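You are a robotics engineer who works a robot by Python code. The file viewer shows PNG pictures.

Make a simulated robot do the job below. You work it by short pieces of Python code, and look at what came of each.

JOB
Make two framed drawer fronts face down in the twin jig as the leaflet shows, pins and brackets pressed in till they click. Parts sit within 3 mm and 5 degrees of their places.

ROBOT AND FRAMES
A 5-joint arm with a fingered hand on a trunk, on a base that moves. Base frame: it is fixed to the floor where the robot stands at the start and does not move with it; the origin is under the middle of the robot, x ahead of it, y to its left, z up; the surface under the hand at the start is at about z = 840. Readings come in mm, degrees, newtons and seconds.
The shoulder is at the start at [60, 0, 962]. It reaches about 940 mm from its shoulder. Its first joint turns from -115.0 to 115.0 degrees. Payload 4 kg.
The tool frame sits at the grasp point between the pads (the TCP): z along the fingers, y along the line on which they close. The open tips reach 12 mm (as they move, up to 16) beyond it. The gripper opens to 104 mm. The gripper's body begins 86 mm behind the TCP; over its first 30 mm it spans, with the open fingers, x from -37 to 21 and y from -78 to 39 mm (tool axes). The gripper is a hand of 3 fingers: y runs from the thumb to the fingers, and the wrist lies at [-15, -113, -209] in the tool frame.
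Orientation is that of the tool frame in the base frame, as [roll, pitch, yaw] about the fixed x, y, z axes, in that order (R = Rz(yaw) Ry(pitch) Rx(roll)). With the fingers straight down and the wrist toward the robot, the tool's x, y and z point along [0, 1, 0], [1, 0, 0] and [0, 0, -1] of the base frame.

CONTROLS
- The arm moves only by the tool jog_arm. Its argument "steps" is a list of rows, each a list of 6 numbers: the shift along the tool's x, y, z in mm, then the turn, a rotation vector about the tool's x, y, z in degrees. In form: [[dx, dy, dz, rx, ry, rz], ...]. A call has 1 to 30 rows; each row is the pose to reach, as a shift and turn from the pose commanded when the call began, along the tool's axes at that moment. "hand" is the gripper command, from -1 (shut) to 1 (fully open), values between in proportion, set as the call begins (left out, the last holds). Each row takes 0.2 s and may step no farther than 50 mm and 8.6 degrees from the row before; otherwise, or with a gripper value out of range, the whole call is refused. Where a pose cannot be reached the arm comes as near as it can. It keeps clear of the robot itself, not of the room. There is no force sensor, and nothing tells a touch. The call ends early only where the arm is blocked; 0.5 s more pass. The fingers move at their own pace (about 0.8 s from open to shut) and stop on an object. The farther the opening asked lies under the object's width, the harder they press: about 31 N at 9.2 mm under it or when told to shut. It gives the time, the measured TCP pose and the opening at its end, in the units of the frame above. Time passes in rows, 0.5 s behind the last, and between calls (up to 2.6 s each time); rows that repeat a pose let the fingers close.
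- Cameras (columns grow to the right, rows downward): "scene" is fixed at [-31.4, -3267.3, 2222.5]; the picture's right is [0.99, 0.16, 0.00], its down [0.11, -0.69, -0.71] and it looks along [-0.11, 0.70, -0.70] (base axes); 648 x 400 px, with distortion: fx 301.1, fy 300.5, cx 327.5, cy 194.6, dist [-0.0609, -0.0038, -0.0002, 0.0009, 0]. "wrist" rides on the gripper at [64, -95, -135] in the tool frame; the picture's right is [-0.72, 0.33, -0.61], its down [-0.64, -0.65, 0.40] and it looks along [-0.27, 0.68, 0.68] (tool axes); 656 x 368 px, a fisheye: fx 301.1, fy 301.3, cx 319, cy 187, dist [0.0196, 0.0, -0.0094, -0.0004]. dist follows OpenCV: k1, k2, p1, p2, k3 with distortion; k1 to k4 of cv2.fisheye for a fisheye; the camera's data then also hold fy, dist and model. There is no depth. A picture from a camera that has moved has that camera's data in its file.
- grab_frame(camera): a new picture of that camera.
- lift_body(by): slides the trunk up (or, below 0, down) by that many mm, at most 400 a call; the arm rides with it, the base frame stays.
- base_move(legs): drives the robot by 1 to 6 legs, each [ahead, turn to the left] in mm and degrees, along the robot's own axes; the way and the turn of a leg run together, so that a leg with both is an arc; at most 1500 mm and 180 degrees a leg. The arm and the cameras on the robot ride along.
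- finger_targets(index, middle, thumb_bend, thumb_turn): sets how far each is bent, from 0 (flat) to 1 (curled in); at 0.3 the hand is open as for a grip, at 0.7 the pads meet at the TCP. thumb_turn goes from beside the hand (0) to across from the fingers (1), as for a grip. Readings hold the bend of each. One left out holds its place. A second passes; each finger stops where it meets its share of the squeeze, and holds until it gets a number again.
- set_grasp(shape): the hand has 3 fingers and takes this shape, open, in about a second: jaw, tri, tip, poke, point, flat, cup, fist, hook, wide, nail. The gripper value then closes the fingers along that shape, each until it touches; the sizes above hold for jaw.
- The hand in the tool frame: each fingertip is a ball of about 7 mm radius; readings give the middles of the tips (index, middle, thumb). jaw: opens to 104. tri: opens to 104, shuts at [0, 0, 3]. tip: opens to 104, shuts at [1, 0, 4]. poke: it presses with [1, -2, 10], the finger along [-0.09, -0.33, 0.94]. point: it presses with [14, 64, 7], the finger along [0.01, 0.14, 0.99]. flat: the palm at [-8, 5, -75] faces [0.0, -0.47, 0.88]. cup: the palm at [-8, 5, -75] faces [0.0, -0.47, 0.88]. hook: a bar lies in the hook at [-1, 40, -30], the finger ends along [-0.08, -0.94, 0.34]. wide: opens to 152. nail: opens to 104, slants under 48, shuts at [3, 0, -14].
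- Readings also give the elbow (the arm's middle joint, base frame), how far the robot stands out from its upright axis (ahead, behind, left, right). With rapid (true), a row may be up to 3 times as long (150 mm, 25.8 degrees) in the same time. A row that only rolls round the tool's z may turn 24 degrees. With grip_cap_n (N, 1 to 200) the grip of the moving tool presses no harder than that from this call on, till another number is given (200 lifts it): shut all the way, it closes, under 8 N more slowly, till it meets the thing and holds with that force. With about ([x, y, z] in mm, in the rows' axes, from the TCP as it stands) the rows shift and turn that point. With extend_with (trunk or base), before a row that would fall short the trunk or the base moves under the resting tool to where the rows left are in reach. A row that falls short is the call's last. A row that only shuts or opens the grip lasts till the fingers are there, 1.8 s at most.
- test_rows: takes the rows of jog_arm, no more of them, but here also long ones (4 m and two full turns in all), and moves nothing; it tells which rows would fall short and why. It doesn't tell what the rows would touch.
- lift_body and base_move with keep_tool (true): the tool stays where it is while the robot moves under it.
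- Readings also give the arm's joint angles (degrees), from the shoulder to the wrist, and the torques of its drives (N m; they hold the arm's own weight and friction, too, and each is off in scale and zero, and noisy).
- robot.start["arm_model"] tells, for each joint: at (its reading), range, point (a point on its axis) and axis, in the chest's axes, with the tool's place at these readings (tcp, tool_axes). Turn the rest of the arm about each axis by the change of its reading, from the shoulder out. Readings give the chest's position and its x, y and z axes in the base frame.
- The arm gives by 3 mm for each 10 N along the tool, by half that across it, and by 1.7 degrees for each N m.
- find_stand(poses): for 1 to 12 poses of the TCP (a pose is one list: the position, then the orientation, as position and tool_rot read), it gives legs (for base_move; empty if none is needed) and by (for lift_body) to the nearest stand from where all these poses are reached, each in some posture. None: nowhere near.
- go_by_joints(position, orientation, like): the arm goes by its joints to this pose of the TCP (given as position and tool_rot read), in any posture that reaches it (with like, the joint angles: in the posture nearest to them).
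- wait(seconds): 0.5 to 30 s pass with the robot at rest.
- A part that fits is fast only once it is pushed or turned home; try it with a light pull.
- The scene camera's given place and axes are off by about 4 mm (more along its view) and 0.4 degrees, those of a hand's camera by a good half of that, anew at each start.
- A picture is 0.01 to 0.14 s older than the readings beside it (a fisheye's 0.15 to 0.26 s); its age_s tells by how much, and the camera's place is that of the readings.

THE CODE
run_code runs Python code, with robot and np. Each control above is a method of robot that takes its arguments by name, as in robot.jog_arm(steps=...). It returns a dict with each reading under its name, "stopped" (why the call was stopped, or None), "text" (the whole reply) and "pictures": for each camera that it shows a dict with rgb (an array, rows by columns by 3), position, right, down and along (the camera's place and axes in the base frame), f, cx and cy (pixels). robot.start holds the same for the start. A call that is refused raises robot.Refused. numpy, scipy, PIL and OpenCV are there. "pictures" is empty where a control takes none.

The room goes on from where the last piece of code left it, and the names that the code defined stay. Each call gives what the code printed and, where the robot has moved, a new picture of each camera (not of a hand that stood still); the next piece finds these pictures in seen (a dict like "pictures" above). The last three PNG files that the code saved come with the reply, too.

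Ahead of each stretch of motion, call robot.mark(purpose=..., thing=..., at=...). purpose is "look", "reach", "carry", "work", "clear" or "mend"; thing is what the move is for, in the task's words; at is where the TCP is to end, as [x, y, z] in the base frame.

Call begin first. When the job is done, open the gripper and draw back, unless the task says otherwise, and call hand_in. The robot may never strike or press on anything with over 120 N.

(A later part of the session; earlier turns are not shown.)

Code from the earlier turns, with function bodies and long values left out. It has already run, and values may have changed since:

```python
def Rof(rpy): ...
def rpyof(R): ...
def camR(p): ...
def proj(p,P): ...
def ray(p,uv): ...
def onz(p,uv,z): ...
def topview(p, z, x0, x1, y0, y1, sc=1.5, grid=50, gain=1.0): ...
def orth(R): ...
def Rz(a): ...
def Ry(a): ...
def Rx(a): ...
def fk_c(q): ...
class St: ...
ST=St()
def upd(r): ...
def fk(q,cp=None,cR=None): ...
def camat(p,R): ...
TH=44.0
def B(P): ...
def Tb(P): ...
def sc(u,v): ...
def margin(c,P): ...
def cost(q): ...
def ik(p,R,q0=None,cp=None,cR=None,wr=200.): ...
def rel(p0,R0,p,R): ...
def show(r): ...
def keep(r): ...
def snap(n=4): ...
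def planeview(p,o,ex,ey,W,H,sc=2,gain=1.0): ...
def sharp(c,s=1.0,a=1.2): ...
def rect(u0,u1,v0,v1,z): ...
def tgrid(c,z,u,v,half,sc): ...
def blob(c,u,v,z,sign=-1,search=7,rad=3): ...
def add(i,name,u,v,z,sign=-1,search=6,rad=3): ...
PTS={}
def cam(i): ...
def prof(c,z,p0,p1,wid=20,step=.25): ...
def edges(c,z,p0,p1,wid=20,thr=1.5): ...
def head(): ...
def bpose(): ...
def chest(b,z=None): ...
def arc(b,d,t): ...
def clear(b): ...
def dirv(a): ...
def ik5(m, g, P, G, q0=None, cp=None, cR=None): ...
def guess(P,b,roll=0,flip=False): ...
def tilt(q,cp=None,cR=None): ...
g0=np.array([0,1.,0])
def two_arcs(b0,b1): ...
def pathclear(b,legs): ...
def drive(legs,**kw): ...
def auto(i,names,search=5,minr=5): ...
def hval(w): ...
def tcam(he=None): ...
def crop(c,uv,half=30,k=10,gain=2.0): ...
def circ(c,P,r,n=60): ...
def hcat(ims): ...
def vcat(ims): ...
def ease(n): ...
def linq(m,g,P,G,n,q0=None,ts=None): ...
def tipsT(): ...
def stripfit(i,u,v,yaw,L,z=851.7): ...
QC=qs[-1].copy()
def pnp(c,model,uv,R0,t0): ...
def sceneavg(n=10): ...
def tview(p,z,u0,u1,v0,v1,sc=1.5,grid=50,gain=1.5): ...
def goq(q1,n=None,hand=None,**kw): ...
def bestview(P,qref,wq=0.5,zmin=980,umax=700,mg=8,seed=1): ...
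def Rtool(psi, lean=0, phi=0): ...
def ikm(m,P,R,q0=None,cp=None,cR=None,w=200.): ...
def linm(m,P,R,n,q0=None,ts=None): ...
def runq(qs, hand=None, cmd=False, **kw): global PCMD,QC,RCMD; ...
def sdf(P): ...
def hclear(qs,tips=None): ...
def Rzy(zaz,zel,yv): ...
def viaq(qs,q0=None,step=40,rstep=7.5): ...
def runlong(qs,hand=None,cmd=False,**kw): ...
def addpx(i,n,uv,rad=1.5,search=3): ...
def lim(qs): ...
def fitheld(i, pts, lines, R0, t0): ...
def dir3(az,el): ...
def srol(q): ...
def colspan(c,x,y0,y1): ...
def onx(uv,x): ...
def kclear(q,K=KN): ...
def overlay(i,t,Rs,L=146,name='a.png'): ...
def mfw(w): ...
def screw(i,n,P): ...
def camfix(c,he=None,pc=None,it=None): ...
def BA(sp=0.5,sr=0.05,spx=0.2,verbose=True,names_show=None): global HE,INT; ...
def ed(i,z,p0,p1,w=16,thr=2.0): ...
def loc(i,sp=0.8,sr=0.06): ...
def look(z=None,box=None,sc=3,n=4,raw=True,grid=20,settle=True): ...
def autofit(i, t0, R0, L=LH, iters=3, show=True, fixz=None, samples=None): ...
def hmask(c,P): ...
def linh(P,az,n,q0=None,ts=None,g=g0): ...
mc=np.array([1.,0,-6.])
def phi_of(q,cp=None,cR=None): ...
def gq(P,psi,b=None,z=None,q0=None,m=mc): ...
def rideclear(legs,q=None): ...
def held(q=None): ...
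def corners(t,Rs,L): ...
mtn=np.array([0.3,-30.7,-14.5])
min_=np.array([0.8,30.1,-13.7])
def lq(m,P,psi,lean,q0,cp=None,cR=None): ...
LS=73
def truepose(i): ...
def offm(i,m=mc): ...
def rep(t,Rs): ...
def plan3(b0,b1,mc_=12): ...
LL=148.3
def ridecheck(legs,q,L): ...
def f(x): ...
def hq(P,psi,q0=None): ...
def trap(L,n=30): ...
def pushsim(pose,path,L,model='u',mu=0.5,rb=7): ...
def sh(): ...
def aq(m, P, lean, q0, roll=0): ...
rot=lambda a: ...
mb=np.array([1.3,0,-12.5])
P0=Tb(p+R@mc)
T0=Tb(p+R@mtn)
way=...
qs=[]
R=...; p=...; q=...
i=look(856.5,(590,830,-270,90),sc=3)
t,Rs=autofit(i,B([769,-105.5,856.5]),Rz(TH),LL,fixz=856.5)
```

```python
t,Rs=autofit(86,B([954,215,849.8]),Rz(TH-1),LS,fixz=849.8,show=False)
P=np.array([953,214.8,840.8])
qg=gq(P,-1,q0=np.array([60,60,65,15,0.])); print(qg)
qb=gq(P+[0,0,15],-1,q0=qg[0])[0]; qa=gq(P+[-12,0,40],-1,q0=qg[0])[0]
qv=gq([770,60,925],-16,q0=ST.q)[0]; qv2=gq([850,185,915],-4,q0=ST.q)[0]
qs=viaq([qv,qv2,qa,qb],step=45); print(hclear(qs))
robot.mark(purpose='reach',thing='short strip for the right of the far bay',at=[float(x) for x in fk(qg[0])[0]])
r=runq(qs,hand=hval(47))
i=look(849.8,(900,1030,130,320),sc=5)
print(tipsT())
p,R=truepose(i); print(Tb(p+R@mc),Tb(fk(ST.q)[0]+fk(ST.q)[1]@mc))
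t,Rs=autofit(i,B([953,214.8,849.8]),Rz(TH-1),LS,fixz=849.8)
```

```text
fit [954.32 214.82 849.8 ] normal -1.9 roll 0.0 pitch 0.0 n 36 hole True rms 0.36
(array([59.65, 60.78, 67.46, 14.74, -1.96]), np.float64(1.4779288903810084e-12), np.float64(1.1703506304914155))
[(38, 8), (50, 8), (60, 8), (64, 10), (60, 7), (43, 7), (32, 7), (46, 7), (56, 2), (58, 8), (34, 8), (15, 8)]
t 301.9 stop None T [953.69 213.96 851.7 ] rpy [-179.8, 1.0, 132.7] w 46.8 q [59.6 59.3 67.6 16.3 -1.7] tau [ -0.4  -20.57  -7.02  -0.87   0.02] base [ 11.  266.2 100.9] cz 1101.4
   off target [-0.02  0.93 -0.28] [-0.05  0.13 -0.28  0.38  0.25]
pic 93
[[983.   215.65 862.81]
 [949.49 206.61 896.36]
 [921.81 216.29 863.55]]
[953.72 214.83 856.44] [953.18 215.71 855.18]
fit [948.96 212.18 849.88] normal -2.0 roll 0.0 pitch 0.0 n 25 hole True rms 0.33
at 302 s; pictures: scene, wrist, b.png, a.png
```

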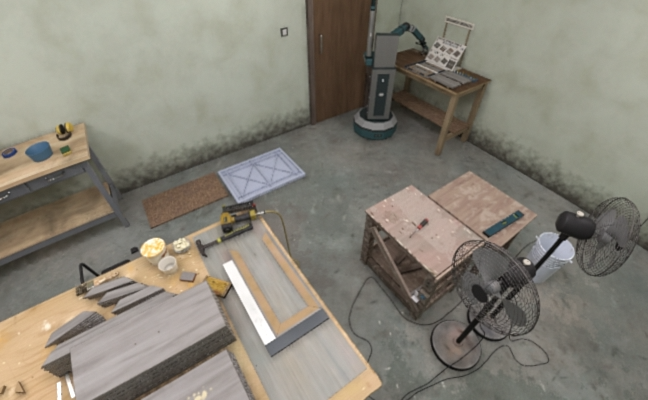

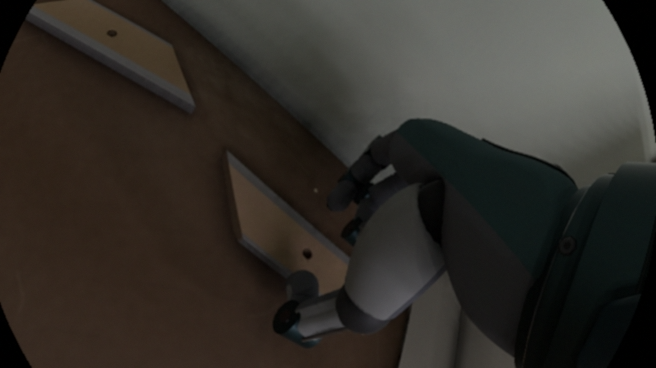

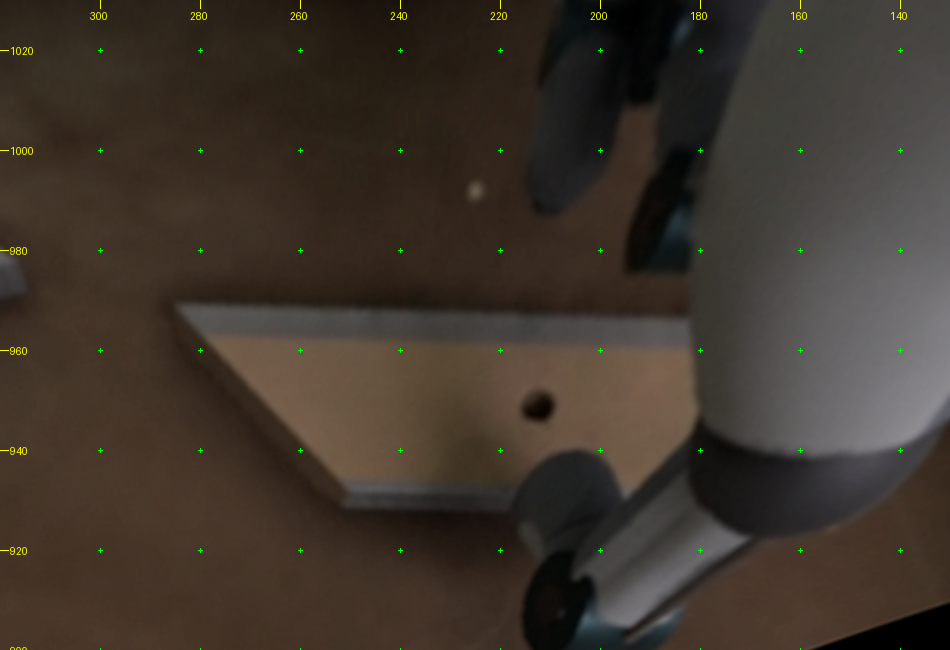

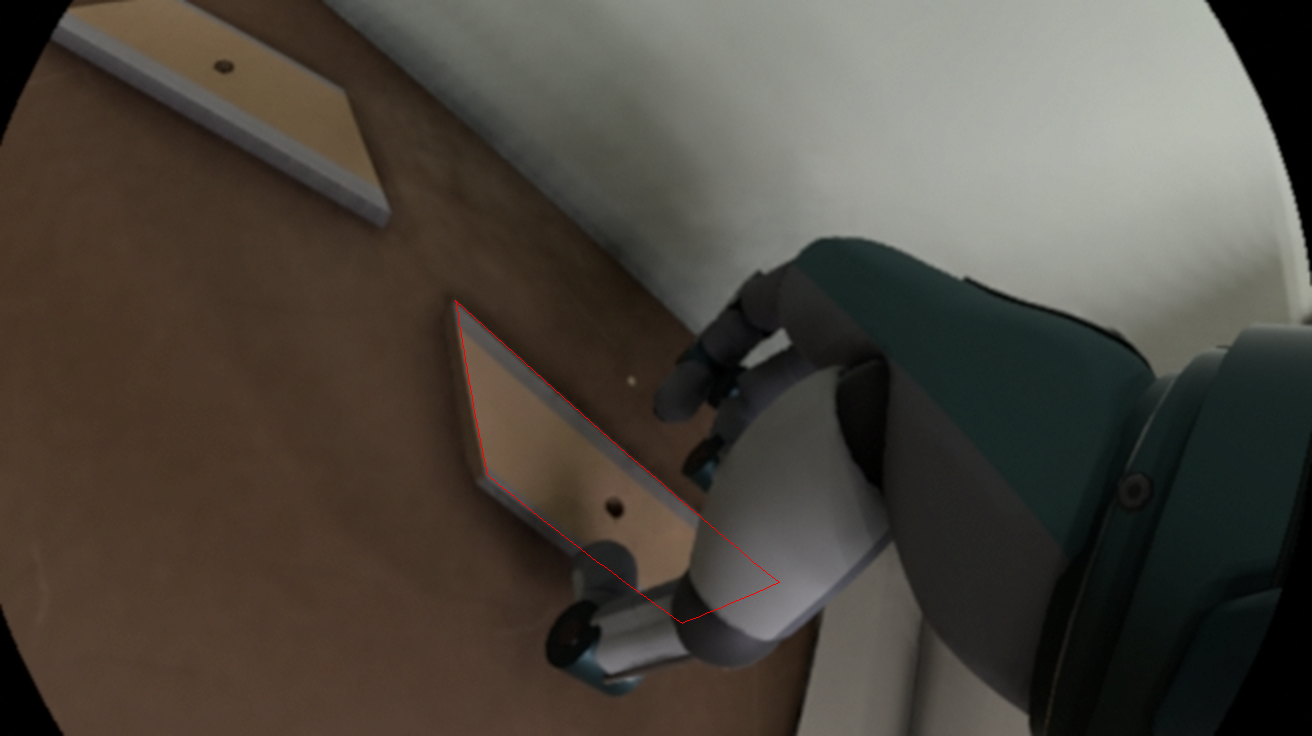

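```python
p,R=fk(ST.q); P=Tb(p+R@mc)+[-4.5,-2.6,-14.6]
qs0=linq(mc,g0,B(P),dirv(-2),3)
def swivel(q0,ps0,ps1,drag,n=7,dz=0.6):
    p,R=fk(q0); Pb=Tb(p+R@mb); qs=[]; q=q0; pl=ps0; tl=0
    for tt in ease(n):
        ps=ps0+(ps1-ps0)*tt; a=np.radians((ps+pl)/2); Pb=Pb-drag*(tt-tl)*np.array([np.cos(a),np.sin(a),0]); pl=ps; tl=tt
        q,e,ph=gq(Pb+[0,0,dz],ps,q0=q,m=mb); assert e<.5; qs.append(q)
    print('phi',ph,Pb,hclear(qs)); return qs
qs=swivel(qs0[-1],-2,-37,45,8)
```

```text
phi -30.602724641181172 [906.92 228.27 847.08] [(0, 8), (0, 8), (0, 8), (0, 8), (0, 8), (0, 8), (0, 8), (0, 8)]
at 302 s; pictures: none, as the robot has not moved
```

```python
r=runq(qs0); print(tipsT())
r=runq([QC.copy()],hand=-1,cmd=True,grip_cap_n=5); print(tipsT())
assert 27<ST.w<40
qs=swivel(QC,-2,-39.5,45,8)
robot.mark(purpose='carry',thing='short strip for the right of the far bay',at=[float(x) for x in B([714,-205,853])])
r=runq(qs,cmd=True,grip_cap_n=3.5); print(tipsT())
i=look(849.8,(820,1000,130,320),sc=5,settle=False)
p,R=truepose(i)
t,Rs=autofit(i,p+R@np.array([1,0,-13.]),Rz(TH-39),LS); print(R.T@(t-p))
```

```text
t 303.2 stop None T [950.62 211.64 833.7 ] rpy [179.8, 0.6, 132.1] w 46.8 q [59.9 60.  69.1 13.7 -1.1] tau [ -0.45 -20.79  -7.12  -0.91   0.09] base [ 11.  266.2 100.9] cz 1101.4
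   off target [ 0.32 -0.72  0.36] [ 0.05 -0.04  0.08 -0.22 -0.15]
[[978.76 211.89 848.72]
 [944.93 203.11 882.04]
 [917.57 213.36 849.14]]
t 304.5 stop None T [950.62 211.5  833.7 ] rpy [179.8, 0.6, 131.9] w 31.8 q [59.9 60.  69.1 13.7 -1.1] tau [ -0.57 -20.72  -7.25  -0.87   0.06] base [ 11.  266.2 100.9] cz 1101.4
   off target [ 0.48 -0.75  0.43] [ 0.05 -0.04  0.08 -0.22 -0.15]
[[970.76 212.8  848.71]
 [943.72 203.64 886.05]
 [924.   214.9  849.96]]
phi -33.98660424878311 [907.34 229.06 847.05] [(0, 8), (0, 8), (0, 8), (0, 8), (0, 8), (0, 8), (0, 8), (0, 8)]
Traceback (most recent call last):
  File "code147", line 7, in <module>
    r=runq(qs,cmd=True,grip_cap_n=3.5); print(tipsT())
  File "code43", line 8, in runq
    z0=ST.cp[2]; r=upd(robot.jog_arm(steps=rows,**kw)); show(r)
                       ~~~~~~~~~~~~~^^^^^^^^^^^^^^^^^
Refused: row 4 steps farther than a row can; nothing moved
at 305 s; pictures: scene, wrist
```

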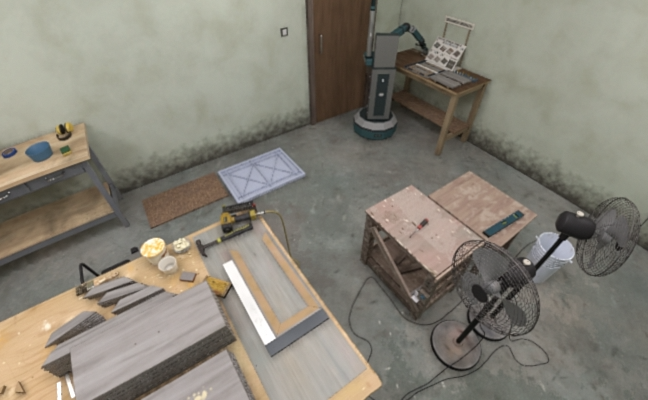

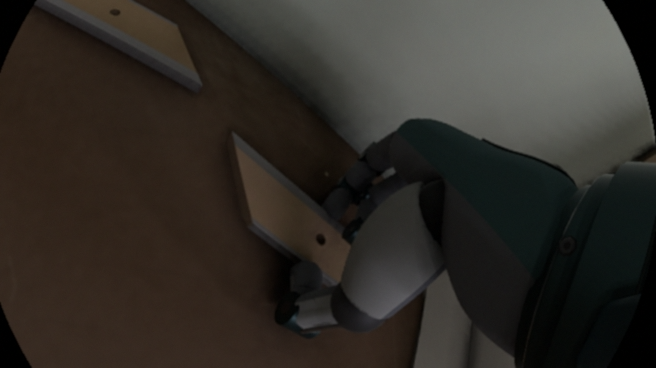

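```python
QC=np.array(qs0[-1]); PCMD,RCMD=fk(QC)
def runq(qs,hand=None,cmd=False,**kw):
    global QC,PCMD,RCMD
    p0,R0=(PCMD,RCMD) if cmd else fk(ST.q); rows=[rel(p0,R0,*fk(q)) for q in qs]
    qc=np.array(qs[-1]); pc,Rc=fk(qc)
    if hand is not None: kw['hand']=hand
    z0=ST.cp[2]; r=upd(robot.jog_arm(steps=rows,**kw)); show(r)
    QC,PCMD,RCMD=qc,pc,Rc
    if abs(ST.cp[2]-z0)>1.5: QC=ik(PCMD,RCMD,QC)[0]
    print('   off target',Tb(fk(ST.q)[0]-PCMD),ST.q-QC)
    ex=[l for l in r['text'].split('\n') if any(k in l for k in('short','block','stop','back'))]
    if ex: print(ex)
    return r
qs=swivel(QC,-2,-39.5,45,11,dz=0.9)
r=runq(qs,cmd=True,grip_cap_n=3.5); print(tipsT())
i=look(849.8,(820,1000,130,320),sc=5,settle=False)
p,R=truepose(i)
t,Rs=autofit(i,p+R@np.array([1,0,-13.]),Rz(TH-39),LS); print(R.T@(t-p))
```

```text
phi -33.98629390916782 [907.35 229.06 847.05] [(0, 8), (0, 8), (0, 8), (0, 8), (0, 8), (1, 8), (1, 8), (1, 8), (1, 8), (1, 8), (1, 8)]
t 307.2 stop None T [911.42 232.95 838.1 ] rpy [-180.0, -33.8, 94.7] w 30.5 q [ 60.   52.5  94.  -14.9  48. ] tau [ -1.11 -17.21  -5.52  -0.7   -0.04] base [ 11.  266.2 100.9] cz 1101.4
   off target [0.3  0.26 0.87] [-0.03 -0.07 -0.16  0.37 -0.24]
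[[924.47 215.59 850.28]
 [884.66 207.06 877.37]
 [888.71 244.52 851.06]]
pic 94
fit [908.22 229.58 850.11] normal -39.4 roll 3.8 pitch -1.0 n 27 hole True rms 0.92
[  1.6   -0.73 -11.74]
at 307 s; pictures: scene, wrist, b.png, a.png
```

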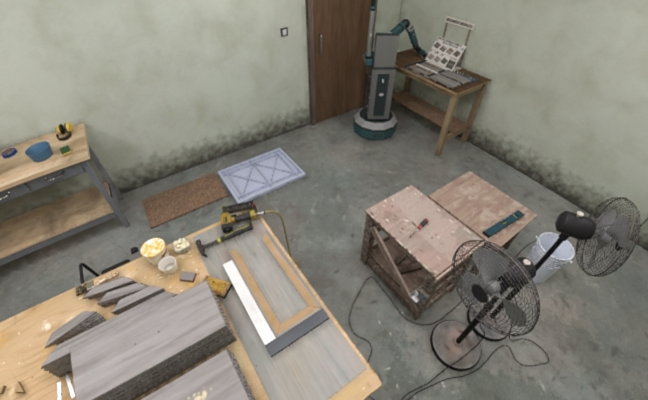

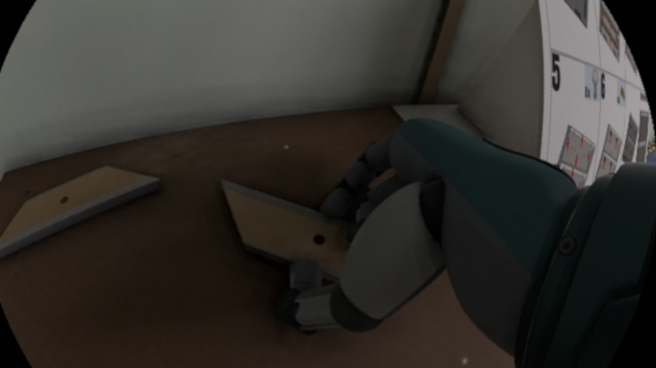

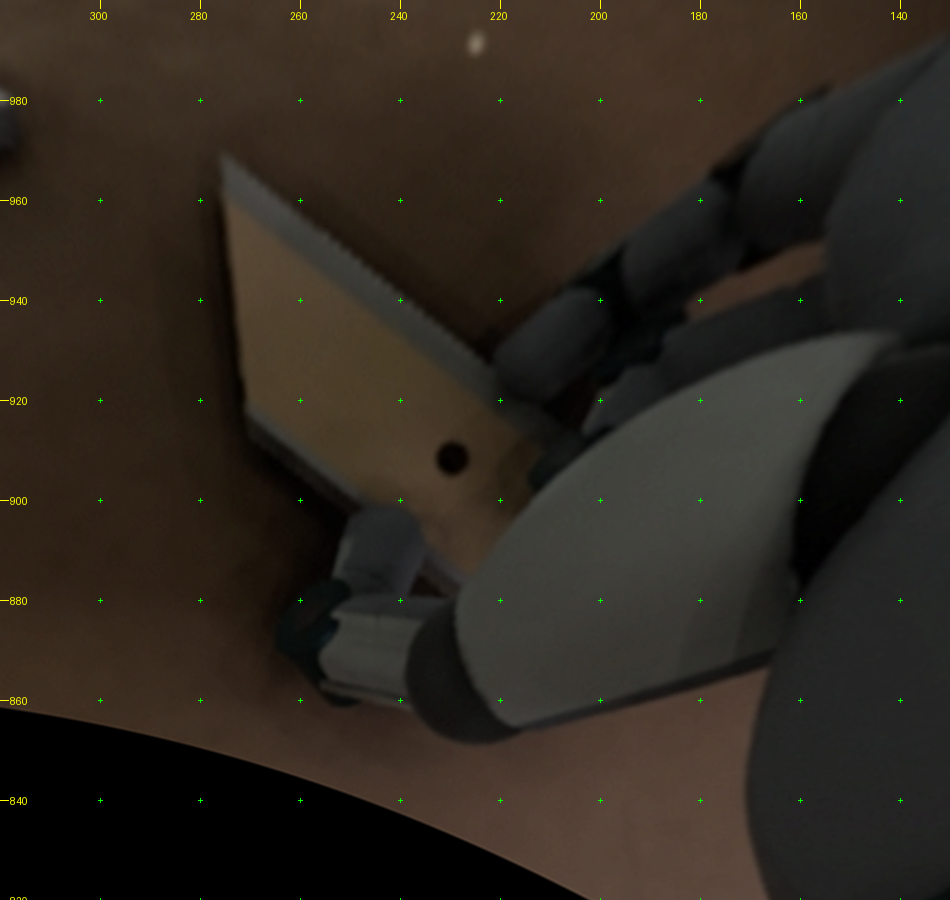

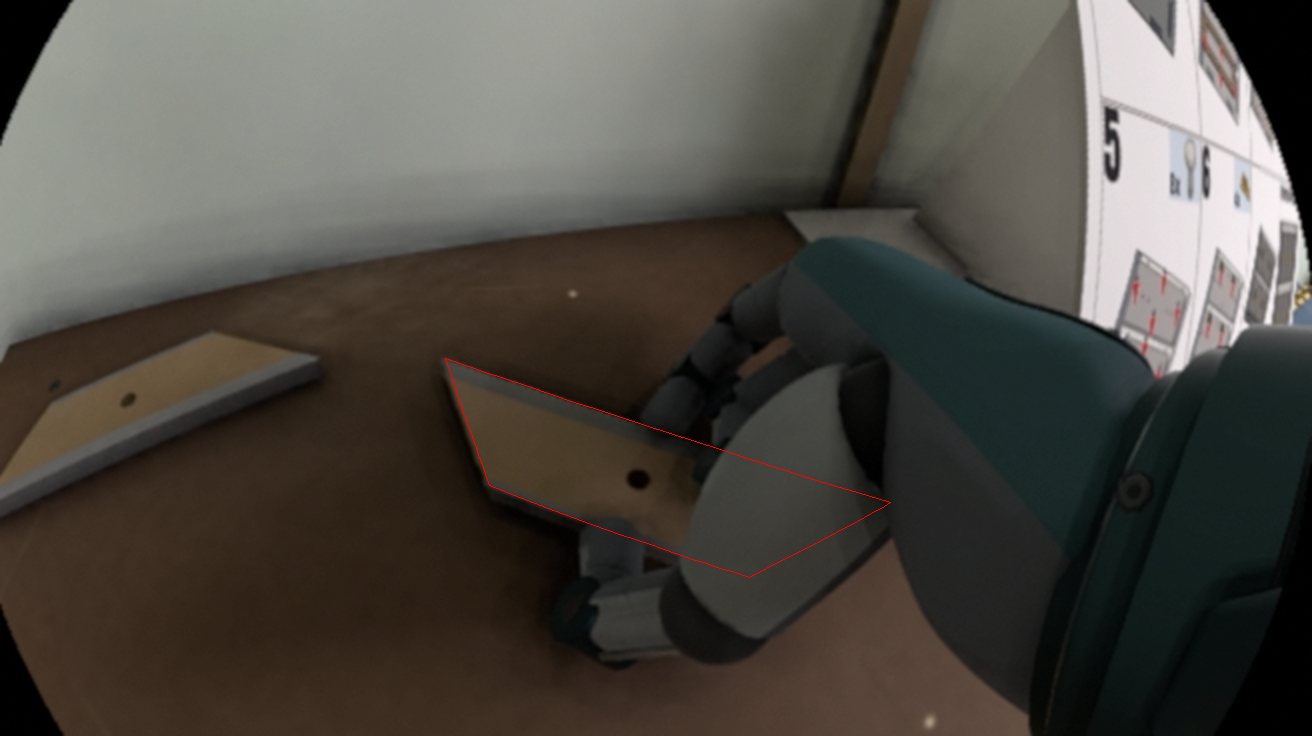

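```python
HP=R.T@(t-p); HR=R.T@Rz(TH-39.5)
p,R=fk(QC); H0=Tb(p+R@HP); print(H0)
qs=[hq(H0+[-k*.5,0,k],-39.5,QC)[0] for k in (3,9,18)]
qv=[hq([850,222,888],-40.5)[0],hq([770,150,895],-48)[0],hq([725,0,897],-64)[0],hq([712,-180,890],-76)[0],hq([710.5,-216,874],-78)[0]]
qs+=viaq(qv,q0=qs[-1],step=42)
for q in qs: print(Tb(held(q)[0]),round(phi_of(q)),corners(*held(q),LS)[:,2].min().round(1),sdf(B(corners(*held(q),LS))).min().round(),hclear([q]))
print(qs[-1])
```

```text
[907.11 230.06 847.62]
[905.61 230.06 850.62] -34 841.5 1.0 [(4, 8)]
[902.61 230.06 856.62] -34 847.5 7.0 [(10, 8)]
[898.11 230.06 865.62] -34 856.5 16.0 [(19, 8)]
[881.23 229.25 875.43] -34 866.3 25.0 [(29, 8)]
[845.79 220.56 888.79] -34 879.6 39.0 [(42, 8)]
[812.09 201.33 892.32] -34 883.1 42.0 [(45, 8)]
[783.09 175.38 893.83] -33 884.2 43.0 [(47, 8)]
[768.6  140.21 895.49] -33 885.8 27.0 [(47, 7)]
[761.17 102.14 896.76] -33 887.1 28.0 [(31, 8)]
[750.78  64.75 897.35] -33 887.6 28.0 [(31, 8)]
[737.55  28.26 897.39] -33 887.4 27.0 [(32, 10)]
[721.88  -7.23 896.84] -33 886.5 26.0 [(42, 10)]
[713.82 -45.04 895.99] -32 884.6 24.0 [(44, 8)]
[712.51 -83.82 895.1 ] -31 882.5 22.0 [(43, 8)]
[ 713.05 -122.67  893.94] -30 880.1 20.0 [(42, 8)]
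[ 712.88 -161.47  891.79] -29 877.1 17.0 [(40, 8)]
[ 711.08 -199.03  883.55] -29 868.5 8.0 [(31, 8)]
[ 710.5 -216.   874. ] -29 858.6 2.0 [(12, 8)]
[102.5   46.59  98.26 -10.44  42.41]
at 307 s; pictures: none, as the robot has not moved
```

```python
def testq(qs,cmd=False):
    p0,R0=(PCMD,RCMD) if cmd else fk(ST.q); rr=robot.test_rows(steps=[rel(p0,R0,*fk(q)) for q in qs]); print(rr['text'][:600]); return rr
qe=[hq([710.5,-216,865],-78,qs[-1])[0],lq(mtn,np.array([712,-213,864.]),-70,-7,qs[-1])]; print(qe)
rr=testq(qs+qe,True)
```

```text
[array([102.5 ,  47.74,  97.97, -11.3 ,  42.41]), array([102.88,  50.67,  92.47, -12.03,  30.64])]
every row is in reach
fingertips at the last pose, as now bent (base frame): [[710.0, 321.0, 873.0], [672.0, 310.0, 902.0], [668.0, 341.0, 867.0]]
at 307 s; pictures: scene, wrist
```

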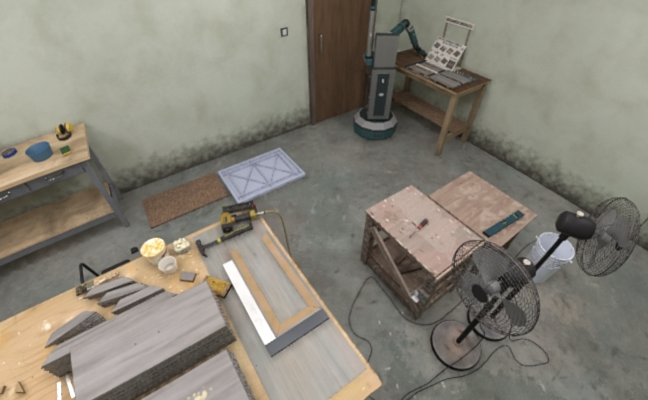

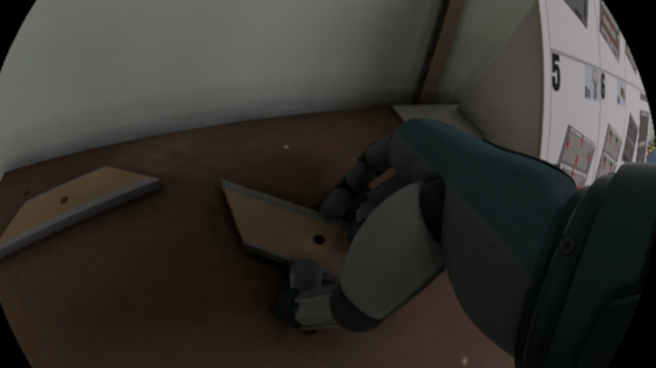

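```python
qs[-1]=hq([710.5,-215.5,877],-78,qs[-1])[0]
r=runq(qs,cmd=True)
i=look(856.5,(610,830,-300,-120),sc=4.5)
auto(i,['fR','mR']); loc(i)
t0,R0=held(); rep(t0,R0)
t,Rs=autofit(i,t0,R0,LS); p,R=truepose(i); print(R.T@(t-p),corners(t,Rs,LS))
```

```text
t 311.3 stop None T [ 716.79 -216.2   867.8 ] rpy [179.6, -28.7, 56.5] w 30.5 q [102.4  46.1  98.3 -10.1  42.1] tau [ -0.27 -18.32  -6.07  -1.09   0.01] base [ 11.  266.2 100.9] cz 1101.4
   off target [ 1.17 -0.09  1.26] [-0.07 -0.07 -0.14  0.13 -0.35]
pic 95
fR [0.88 0.28] 40.8 | 
loc [-0.18 -0.73 -0.21 -0.01  0.01 -0.01] res 0.03 1
pose [ 710.7  -216.32  878.09] normal -77.7 roll 0.3 pitch -5.2
fit [ 710.67 -216.    879.07] normal -77.9 roll 7.8 pitch -2.3 n 24 hole True rms 0.32
[  1.36  -1.51 -11.11] [[ 785.72 -219.75  869.71]
 [ 743.01 -192.26  866.23]
 [ 670.64 -207.43  869.18]
 [ 642.94 -249.67  875.53]]
at 312 s; pictures: scene, wrist, b.png, a.png
```

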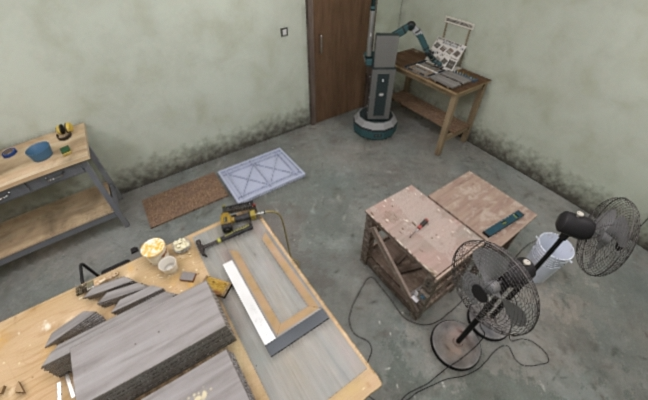

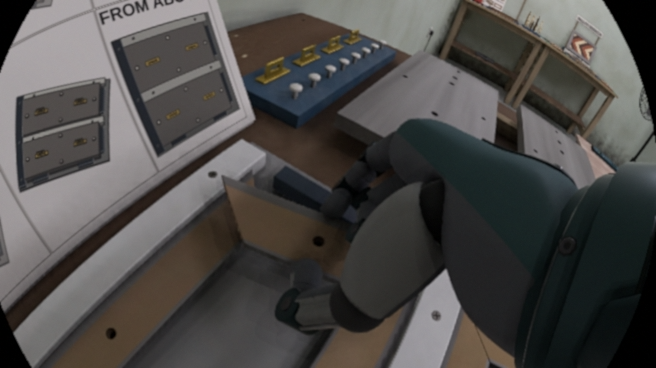

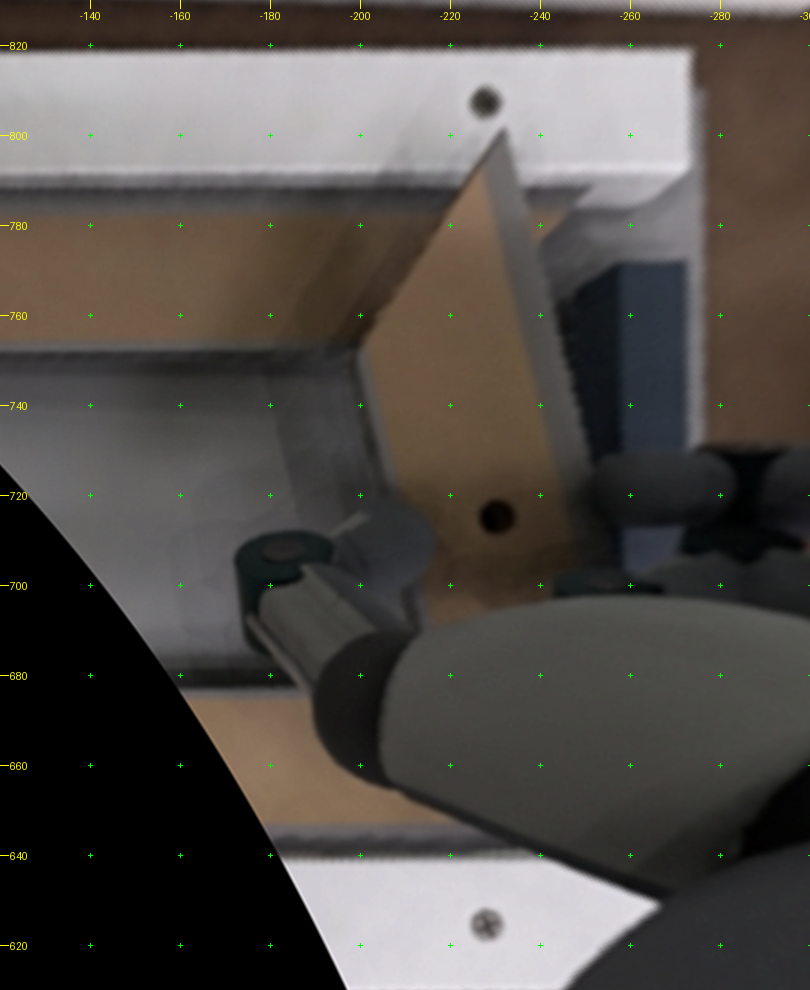

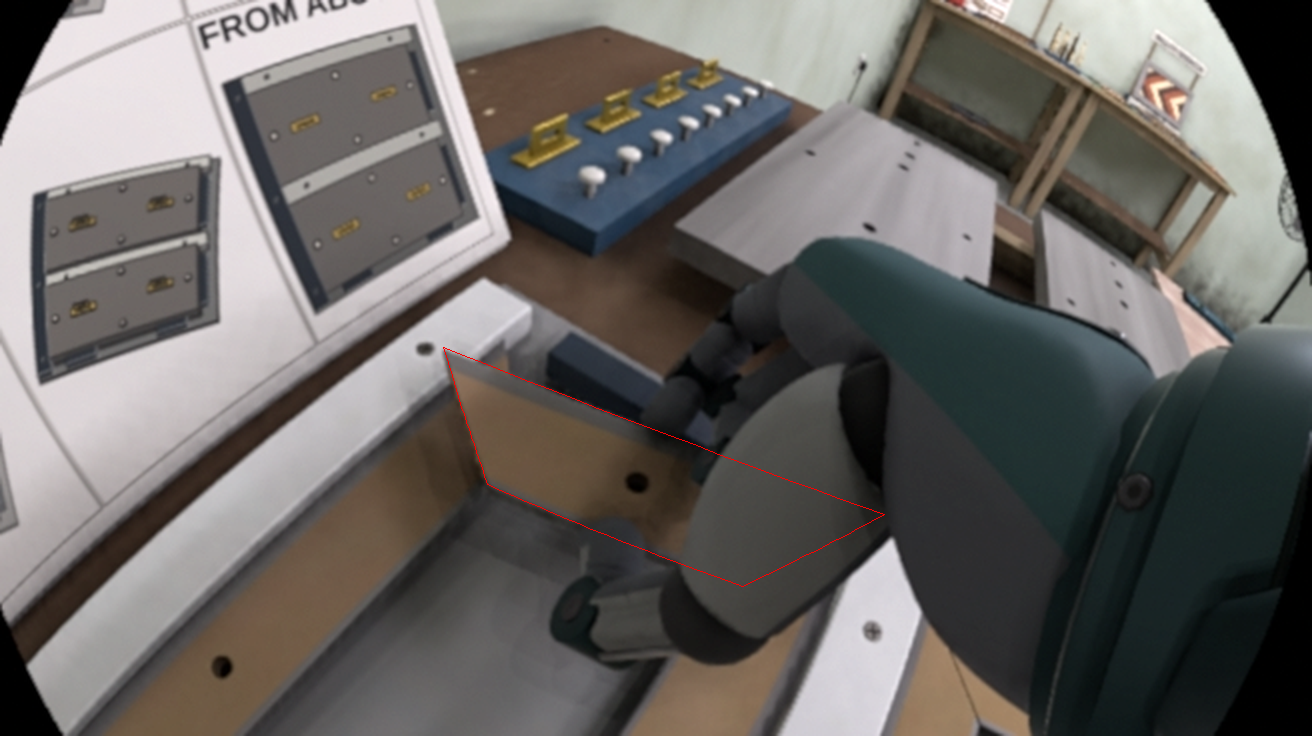

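```python
p,R=fk(ST.q); P0=Tb(p+R@mc); print(P0,tipsT())
qs=[gq(P0+d,-78,q0=ST.q)[0] for d in([0,0,-3],[0,0,-8],[0,0,-12])]
r=runq(qs)
p,R=fk(ST.q); T0=Tb(p+R@mtn); print(T0,Tb(p+R@min_))
way=[(T0+[0,0,0],0,-78),(T0+[0,0,0],-1,-77.5),([707,-188,865.5],-5,-76),([713,-191,864],-8,-74),([716,-197,863.6],-8,-73),([716.5,-204,863.6],-8,-73),([716.5,-210,863.6],-8,-73),([716.5,-214,863.6],-8,-73),([716.5,-214,863.6],-8,-73),([716,-209,865],-8,-73),([715,-203,872],-8,-73)]
qs=[];q=ST.q
for P,l,ps in way:
    q=lq(mtn,np.array(P,float),ps,l,q); qs.append(q); p,R=fk(q); print(q,round(phi_of(q),1),Tb(p+R@min_),Tb(p+R@np.array([0,-50,-22])),hclear([q],np.array([min_,[-9,-4,-47],mtn])))
rr=testq(qs)
i=look(865.5,(610,830,-300,-120),sc=4.5,settle=False)
```

```text
[ 713.04 -216.6   872.76] [[ 714.98 -238.34  880.17]
 [ 680.93 -219.59  909.83]
 [ 704.99 -193.43  880.71]]
t 312.8 stop None T [ 716.94 -216.76  857.5 ] rpy [-180.0, -29.1, 55.8] w 30.5 q [102.5  47.6  97.8 -11.2  42.7] tau [ -0.69 -17.44  -6.19  -1.1    0.06] base [ 11.  266.2 100.9] cz 1101.4
   off target [ 1.12 -0.89  1.41] [-0.01 -0.02 -0.14 -0.05  0.3 ]
[ 703.21 -188.4   869.22] [ 716.45 -247.74  868.82]
[102.49  47.6   97.65 -10.86  42.43] -28.8 [ 716.65 -247.7   868.76] [ 695.4  -170.32  875.65] [(1, 8)]
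[102.46  47.58  98.1  -12.15  41.75] -28.9 [ 717.17 -247.58  869.82] [ 695.21 -170.29  875.3 ] [(2, 8)]
[102.11  48.35  99.34 -18.04  39.94] -29.6 [ 722.47 -246.61  870.35] [ 698.35 -169.77  870.16] [(3, 8)]
[101.8   49.28  98.69 -20.61  37.34] -28.8 [ 730.41 -248.71  872.01] [ 703.73 -172.85  867.66] [(4, 8)]
[101.92  49.92  96.71 -18.6   35.83] -27.5 [ 734.4  -254.4   871.59] [ 706.55 -178.96  867.35] [(3, 8)]
[102.29  50.44  95.32 -17.53  35.33] -27.0 [ 734.9  -261.4   871.58] [ 707.1  -185.94  867.38] [(3, 8)]
[102.64  50.87  94.19 -16.64  34.87] -26.6 [ 734.9  -267.41  871.58] [ 707.15 -191.92  867.4 ] [(3, 8)]
[102.86  51.16  93.42 -16.04  34.56] -26.3 [ 734.89 -271.41  871.58] [ 707.18 -195.91  867.42] [(4, 8)]
[102.86  51.16  93.42 -16.04  34.56] -26.3 [ 734.89 -271.41  871.58] [ 707.18 -195.91  867.42] [(4, 8)]
[102.61  50.57  94.51 -16.68  34.9 ] -26.6 [ 734.4  -266.41  872.98] [ 706.64 -190.92  868.8 ] [(4, 8)]
[102.32  49.16  96.07 -16.99  35.29] -27.0 [ 733.4  -260.4   879.98] [ 705.61 -184.94  875.78] [(11, 8)]
every row is in reach
fingertips at the last pose, as now bent (base frame): [[702.0, 328.0, 879.0], [662.0, 318.0, 906.0], [661.0, 350.0, 873.0]]
pic 96
at 313 s; pictures: scene, wrist, a.png, b.png
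```

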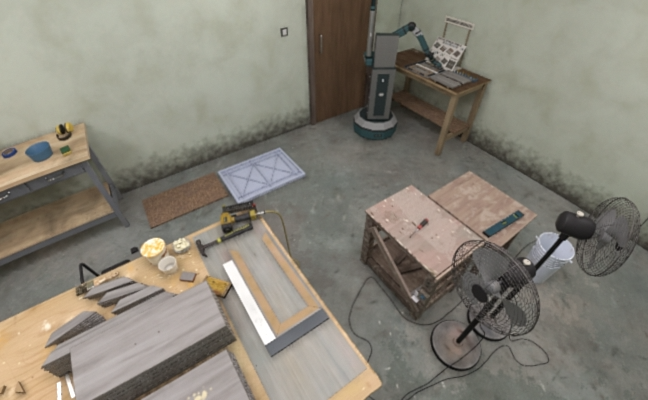

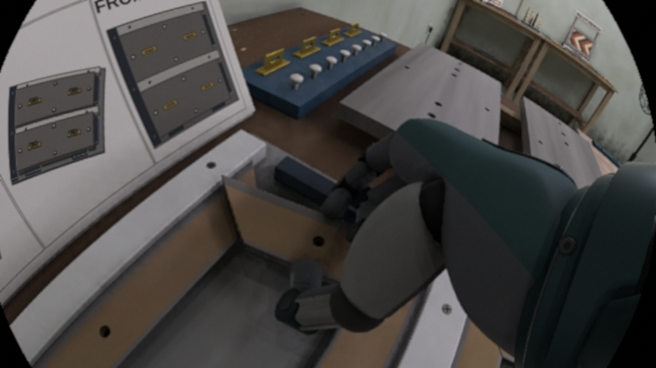

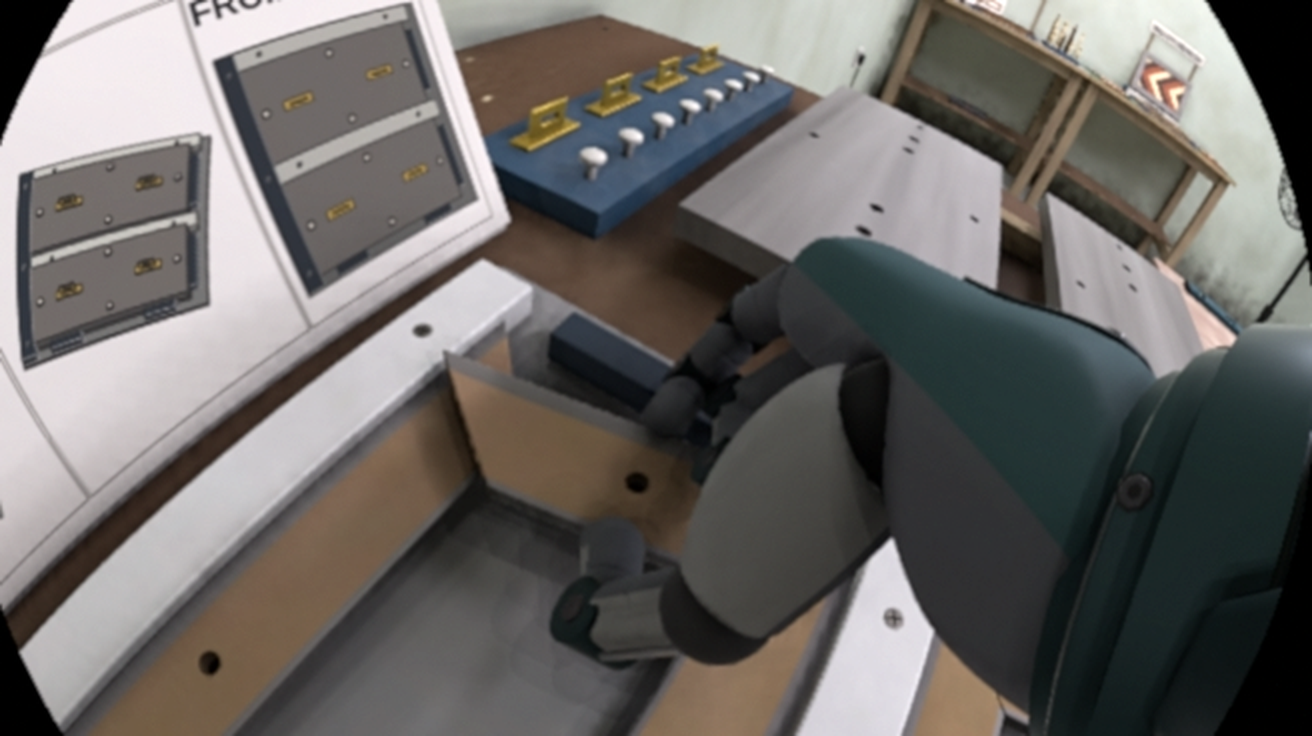

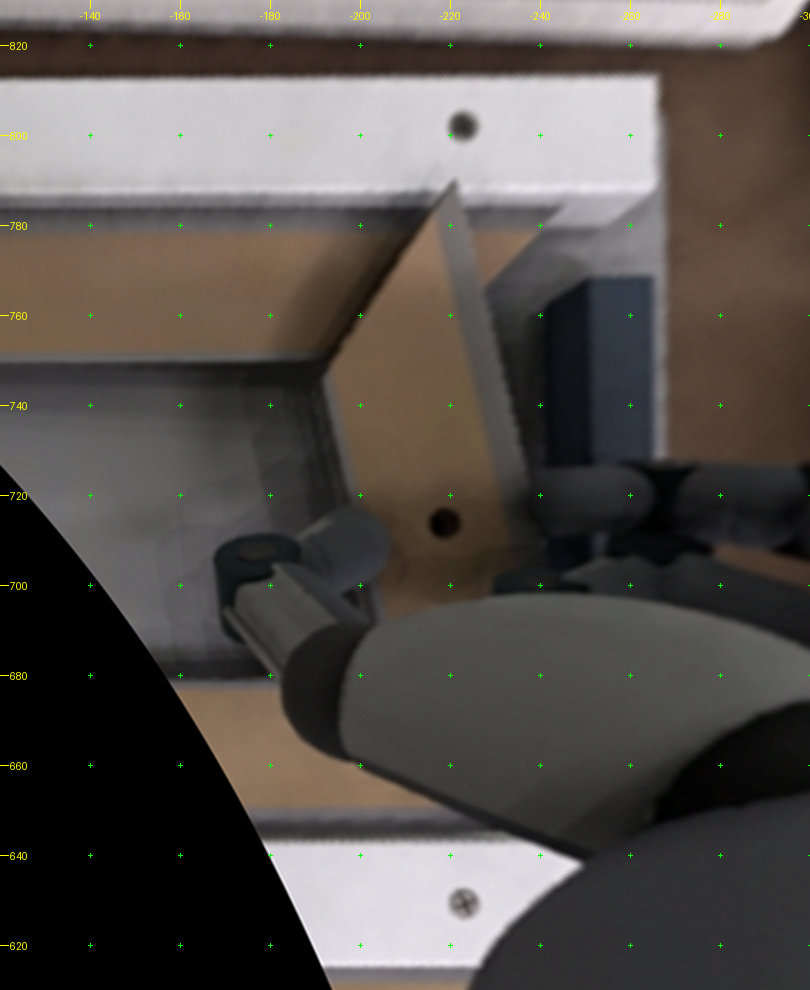

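```python
auto(96,['fR']); loc(96); t,Rs=autofit(96,*held(),LS,show=False); print(corners(t,Rs,LS))
q0=lq(mtn,T0+[-1.2,0,-1.2],-78,0,ST.q)
r=runq([q0])
way=[(T0+[-1.2,0,-1.2],0,-78),(T0+[-1.2,0,-1.2],-1,-77.5)]+way[2:]
qs=[];q=ST.q
for P,l,ps in way:
    q=lq(mtn,np.array(P,float),ps,l,q); qs.append(q)
robot.mark(purpose='work',thing='short strip for the right of the far bay',at=[float(x) for x in fk(qs[-3])[0]])
r=runq(qs,hand=hval(46),cmd=True)
i=look(856.5,(610,830,-300,-120),sc=4.5)
```

```text
fR [ 2.39 -0.6 ] 44.2 | 
loc [-0.89 -1.07 -1.04 -0.01  0.02 -0.01] res 0.04 1
fit [ 712.   -217.1   867.77] normal -78.3 roll 8.5 pitch -3.0 n 24 hole True rms 0.41
[[ 786.9  -221.78  857.68]
 [ 744.44 -193.89  854.25]
 [ 671.95 -208.24  858.17]
 [ 643.88 -250.09  865.42]]
t 313.3 stop None T [ 716.15 -216.42  854.8 ] rpy [-179.7, -28.8, 55.6] w 30.5 q [102.5  47.7  97.7 -10.7  42.7] tau [ -0.42 -17.93  -5.92  -1.08   0.  ] base [ 11.  266.2 100.9] cz 1101.4
   off target [ 0.37  0.79 -0.51] [-0.06  0.04 -0.08  0.3   0.38]
t 316.6 stop None T [ 730.36 -232.09  861.4 ] rpy [171.1, -27.2, 65.0] w 44.3 q [102.3  49.3  96.2 -17.2  35.5] tau [ -0.68 -18.3   -6.43  -1.     0.01] base [ 11.  266.2 100.9] cz 1101.4
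   off target [-0.31  0.82 -1.86] [-0.02  0.13  0.13 -0.21  0.21]
pic 97
at 317 s; pictures: scene, wrist, a.png, b.png
```

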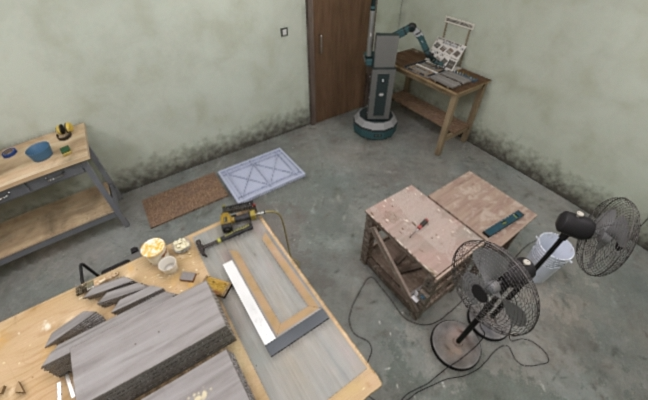

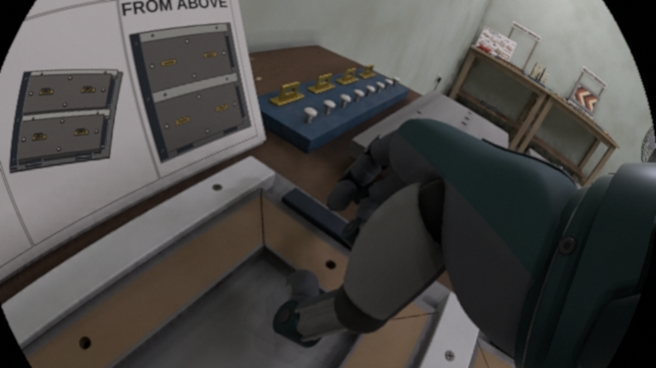

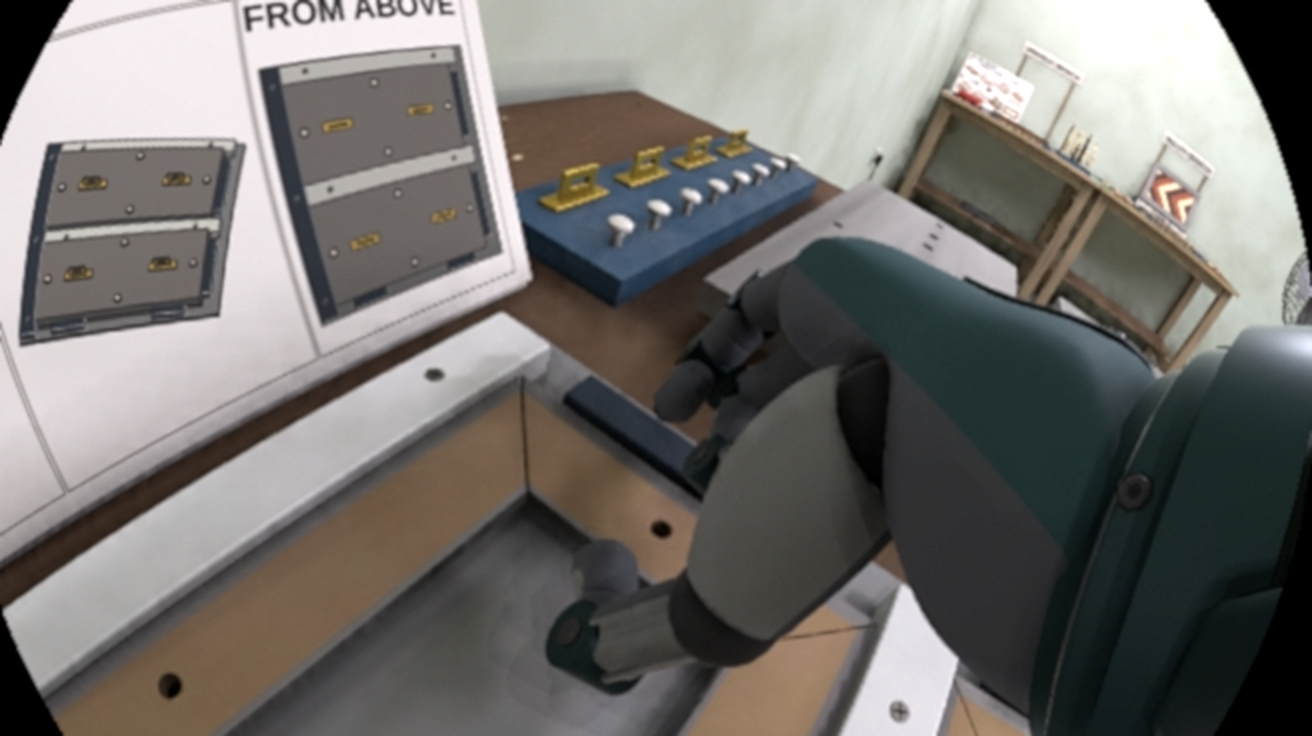

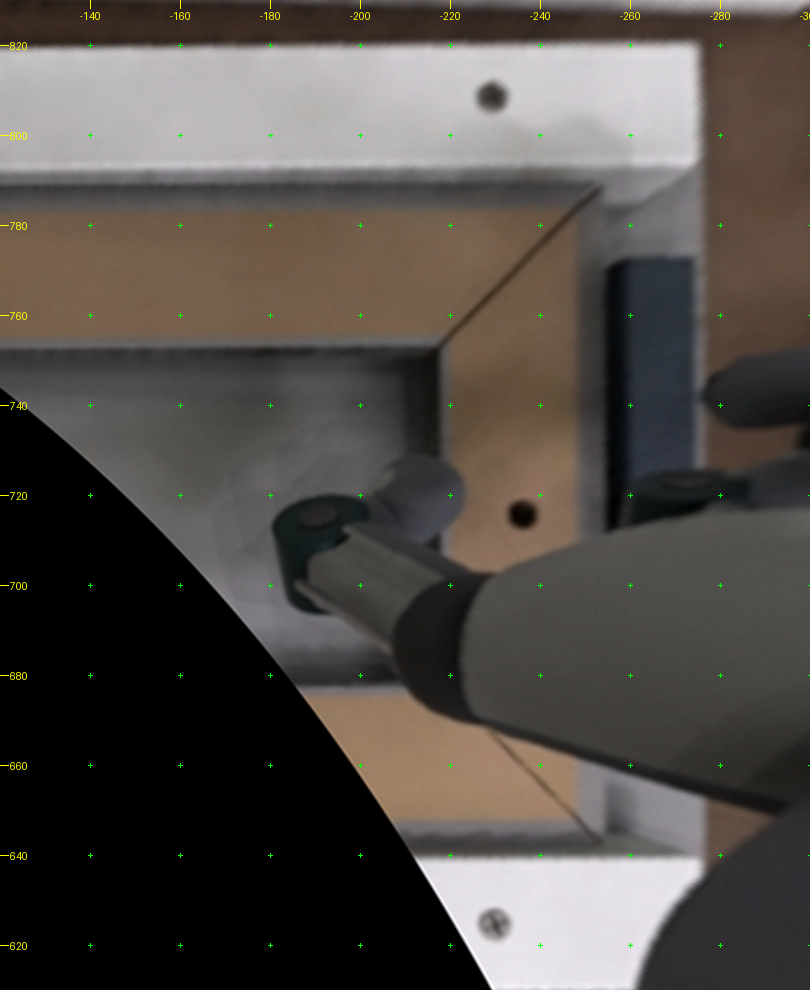

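```python
t,Rs=autofit(94,B([977,391,849.8]),Rz(TH+195),LS,fixz=849.8,show=False)
t_,Rs_=autofit(93,B([977,391,849.8]),Rz(TH+195),LS,fixz=849.8,show=False)
T=Tb((t+t_)/2); o=Tb(Rs[:,0]); n0=np.degrees(np.arctan2(o[1],o[0]))+180; print(T,n0)
P=np.r_[T[:2],840.8]
qg=gq(P,n0,q0=np.array([45,70,47,25,0.])); print(qg)
qb=gq(P+[0,0,15],n0,q0=qg[0])[0]; qa=gq(P+[-14,-6,38],n0,q0=qg[0])[0]
q1=lq(mtn,np.array([712,-190,897.]),-70,-5,ST.q)
qv=gq([735,20,925],-42,q0=ST.q)[0]; qv2=gq([850,280,915],-3,q0=ST.q)[0]
qs=viaq([q1,qv,qv2,qa,qb],step=47); print(hclear(qs))
robot.mark(purpose='reach',thing='short strip for the left of the far bay',at=[float(x) for x in fk(qg[0])[0]])
r=runq(qs,hand=hval(47))
i=look(849.8,(920,1040,300,480),sc=5)
print(tipsT())
p,R=truepose(i); print(Tb(p+R@mc),Tb(fk(ST.q)[0]+fk(ST.q)[1]@mc))
t,Rs=autofit(i,t,Rs,LS,fixz=849.8)
```

```text
fit [978.74 392.83 849.78] normal -165.0 roll 0.0 pitch -0.0 n 46 hole True rms 0.22
fit [976.39 391.46 849.74] normal -164.7 roll 0.1 pitch -0.0 n 43 hole True rms 0.22
[977.56 392.14 849.76] 14.999021887987908
(array([46.11, 69.22, 50.31, 23.36, -5.03]), np.float64(2.2737367544323206e-13), np.float64(3.02534949204329))
[(22, 8), (62, 8), (84, 8), (86, 8), (83, 8), (78, 8), (66, 10), (61, 8), (60, 8), (52, 7), (57, 7), (77, 8), (75, 8), (71, 8), (66, 8), (56, 8), (33, 7), (15, 8)]
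t 321.1 stop None T [977.68 391.39 850.5 ] rpy [-179.9, 3.0, 149.0] w 44.9 q [46.  67.5 51.  24.6 -5. ] tau [ -0.63 -22.46  -8.06  -0.79   0.1 ] base [ 11.  266.2 100.9] cz 1101.4
   off target [-1.24  1.36  0.27] [-0.11 -0.13  0.13  0.21  0.03]
pic 98
[[1005.22  399.78  863.01]
 [ 974.57  383.75  896.2 ]
 [ 946.23  384.24  864.21]]
[976.45 392.99 857.07] [976.07 392.22 855.24]
fit [977.06 391.06 849.82] normal -165.1 roll -0.0 pitch -0.0 n 31 hole True rms 0.21
at 322 s; pictures: scene, wrist, b.png, a.png
```

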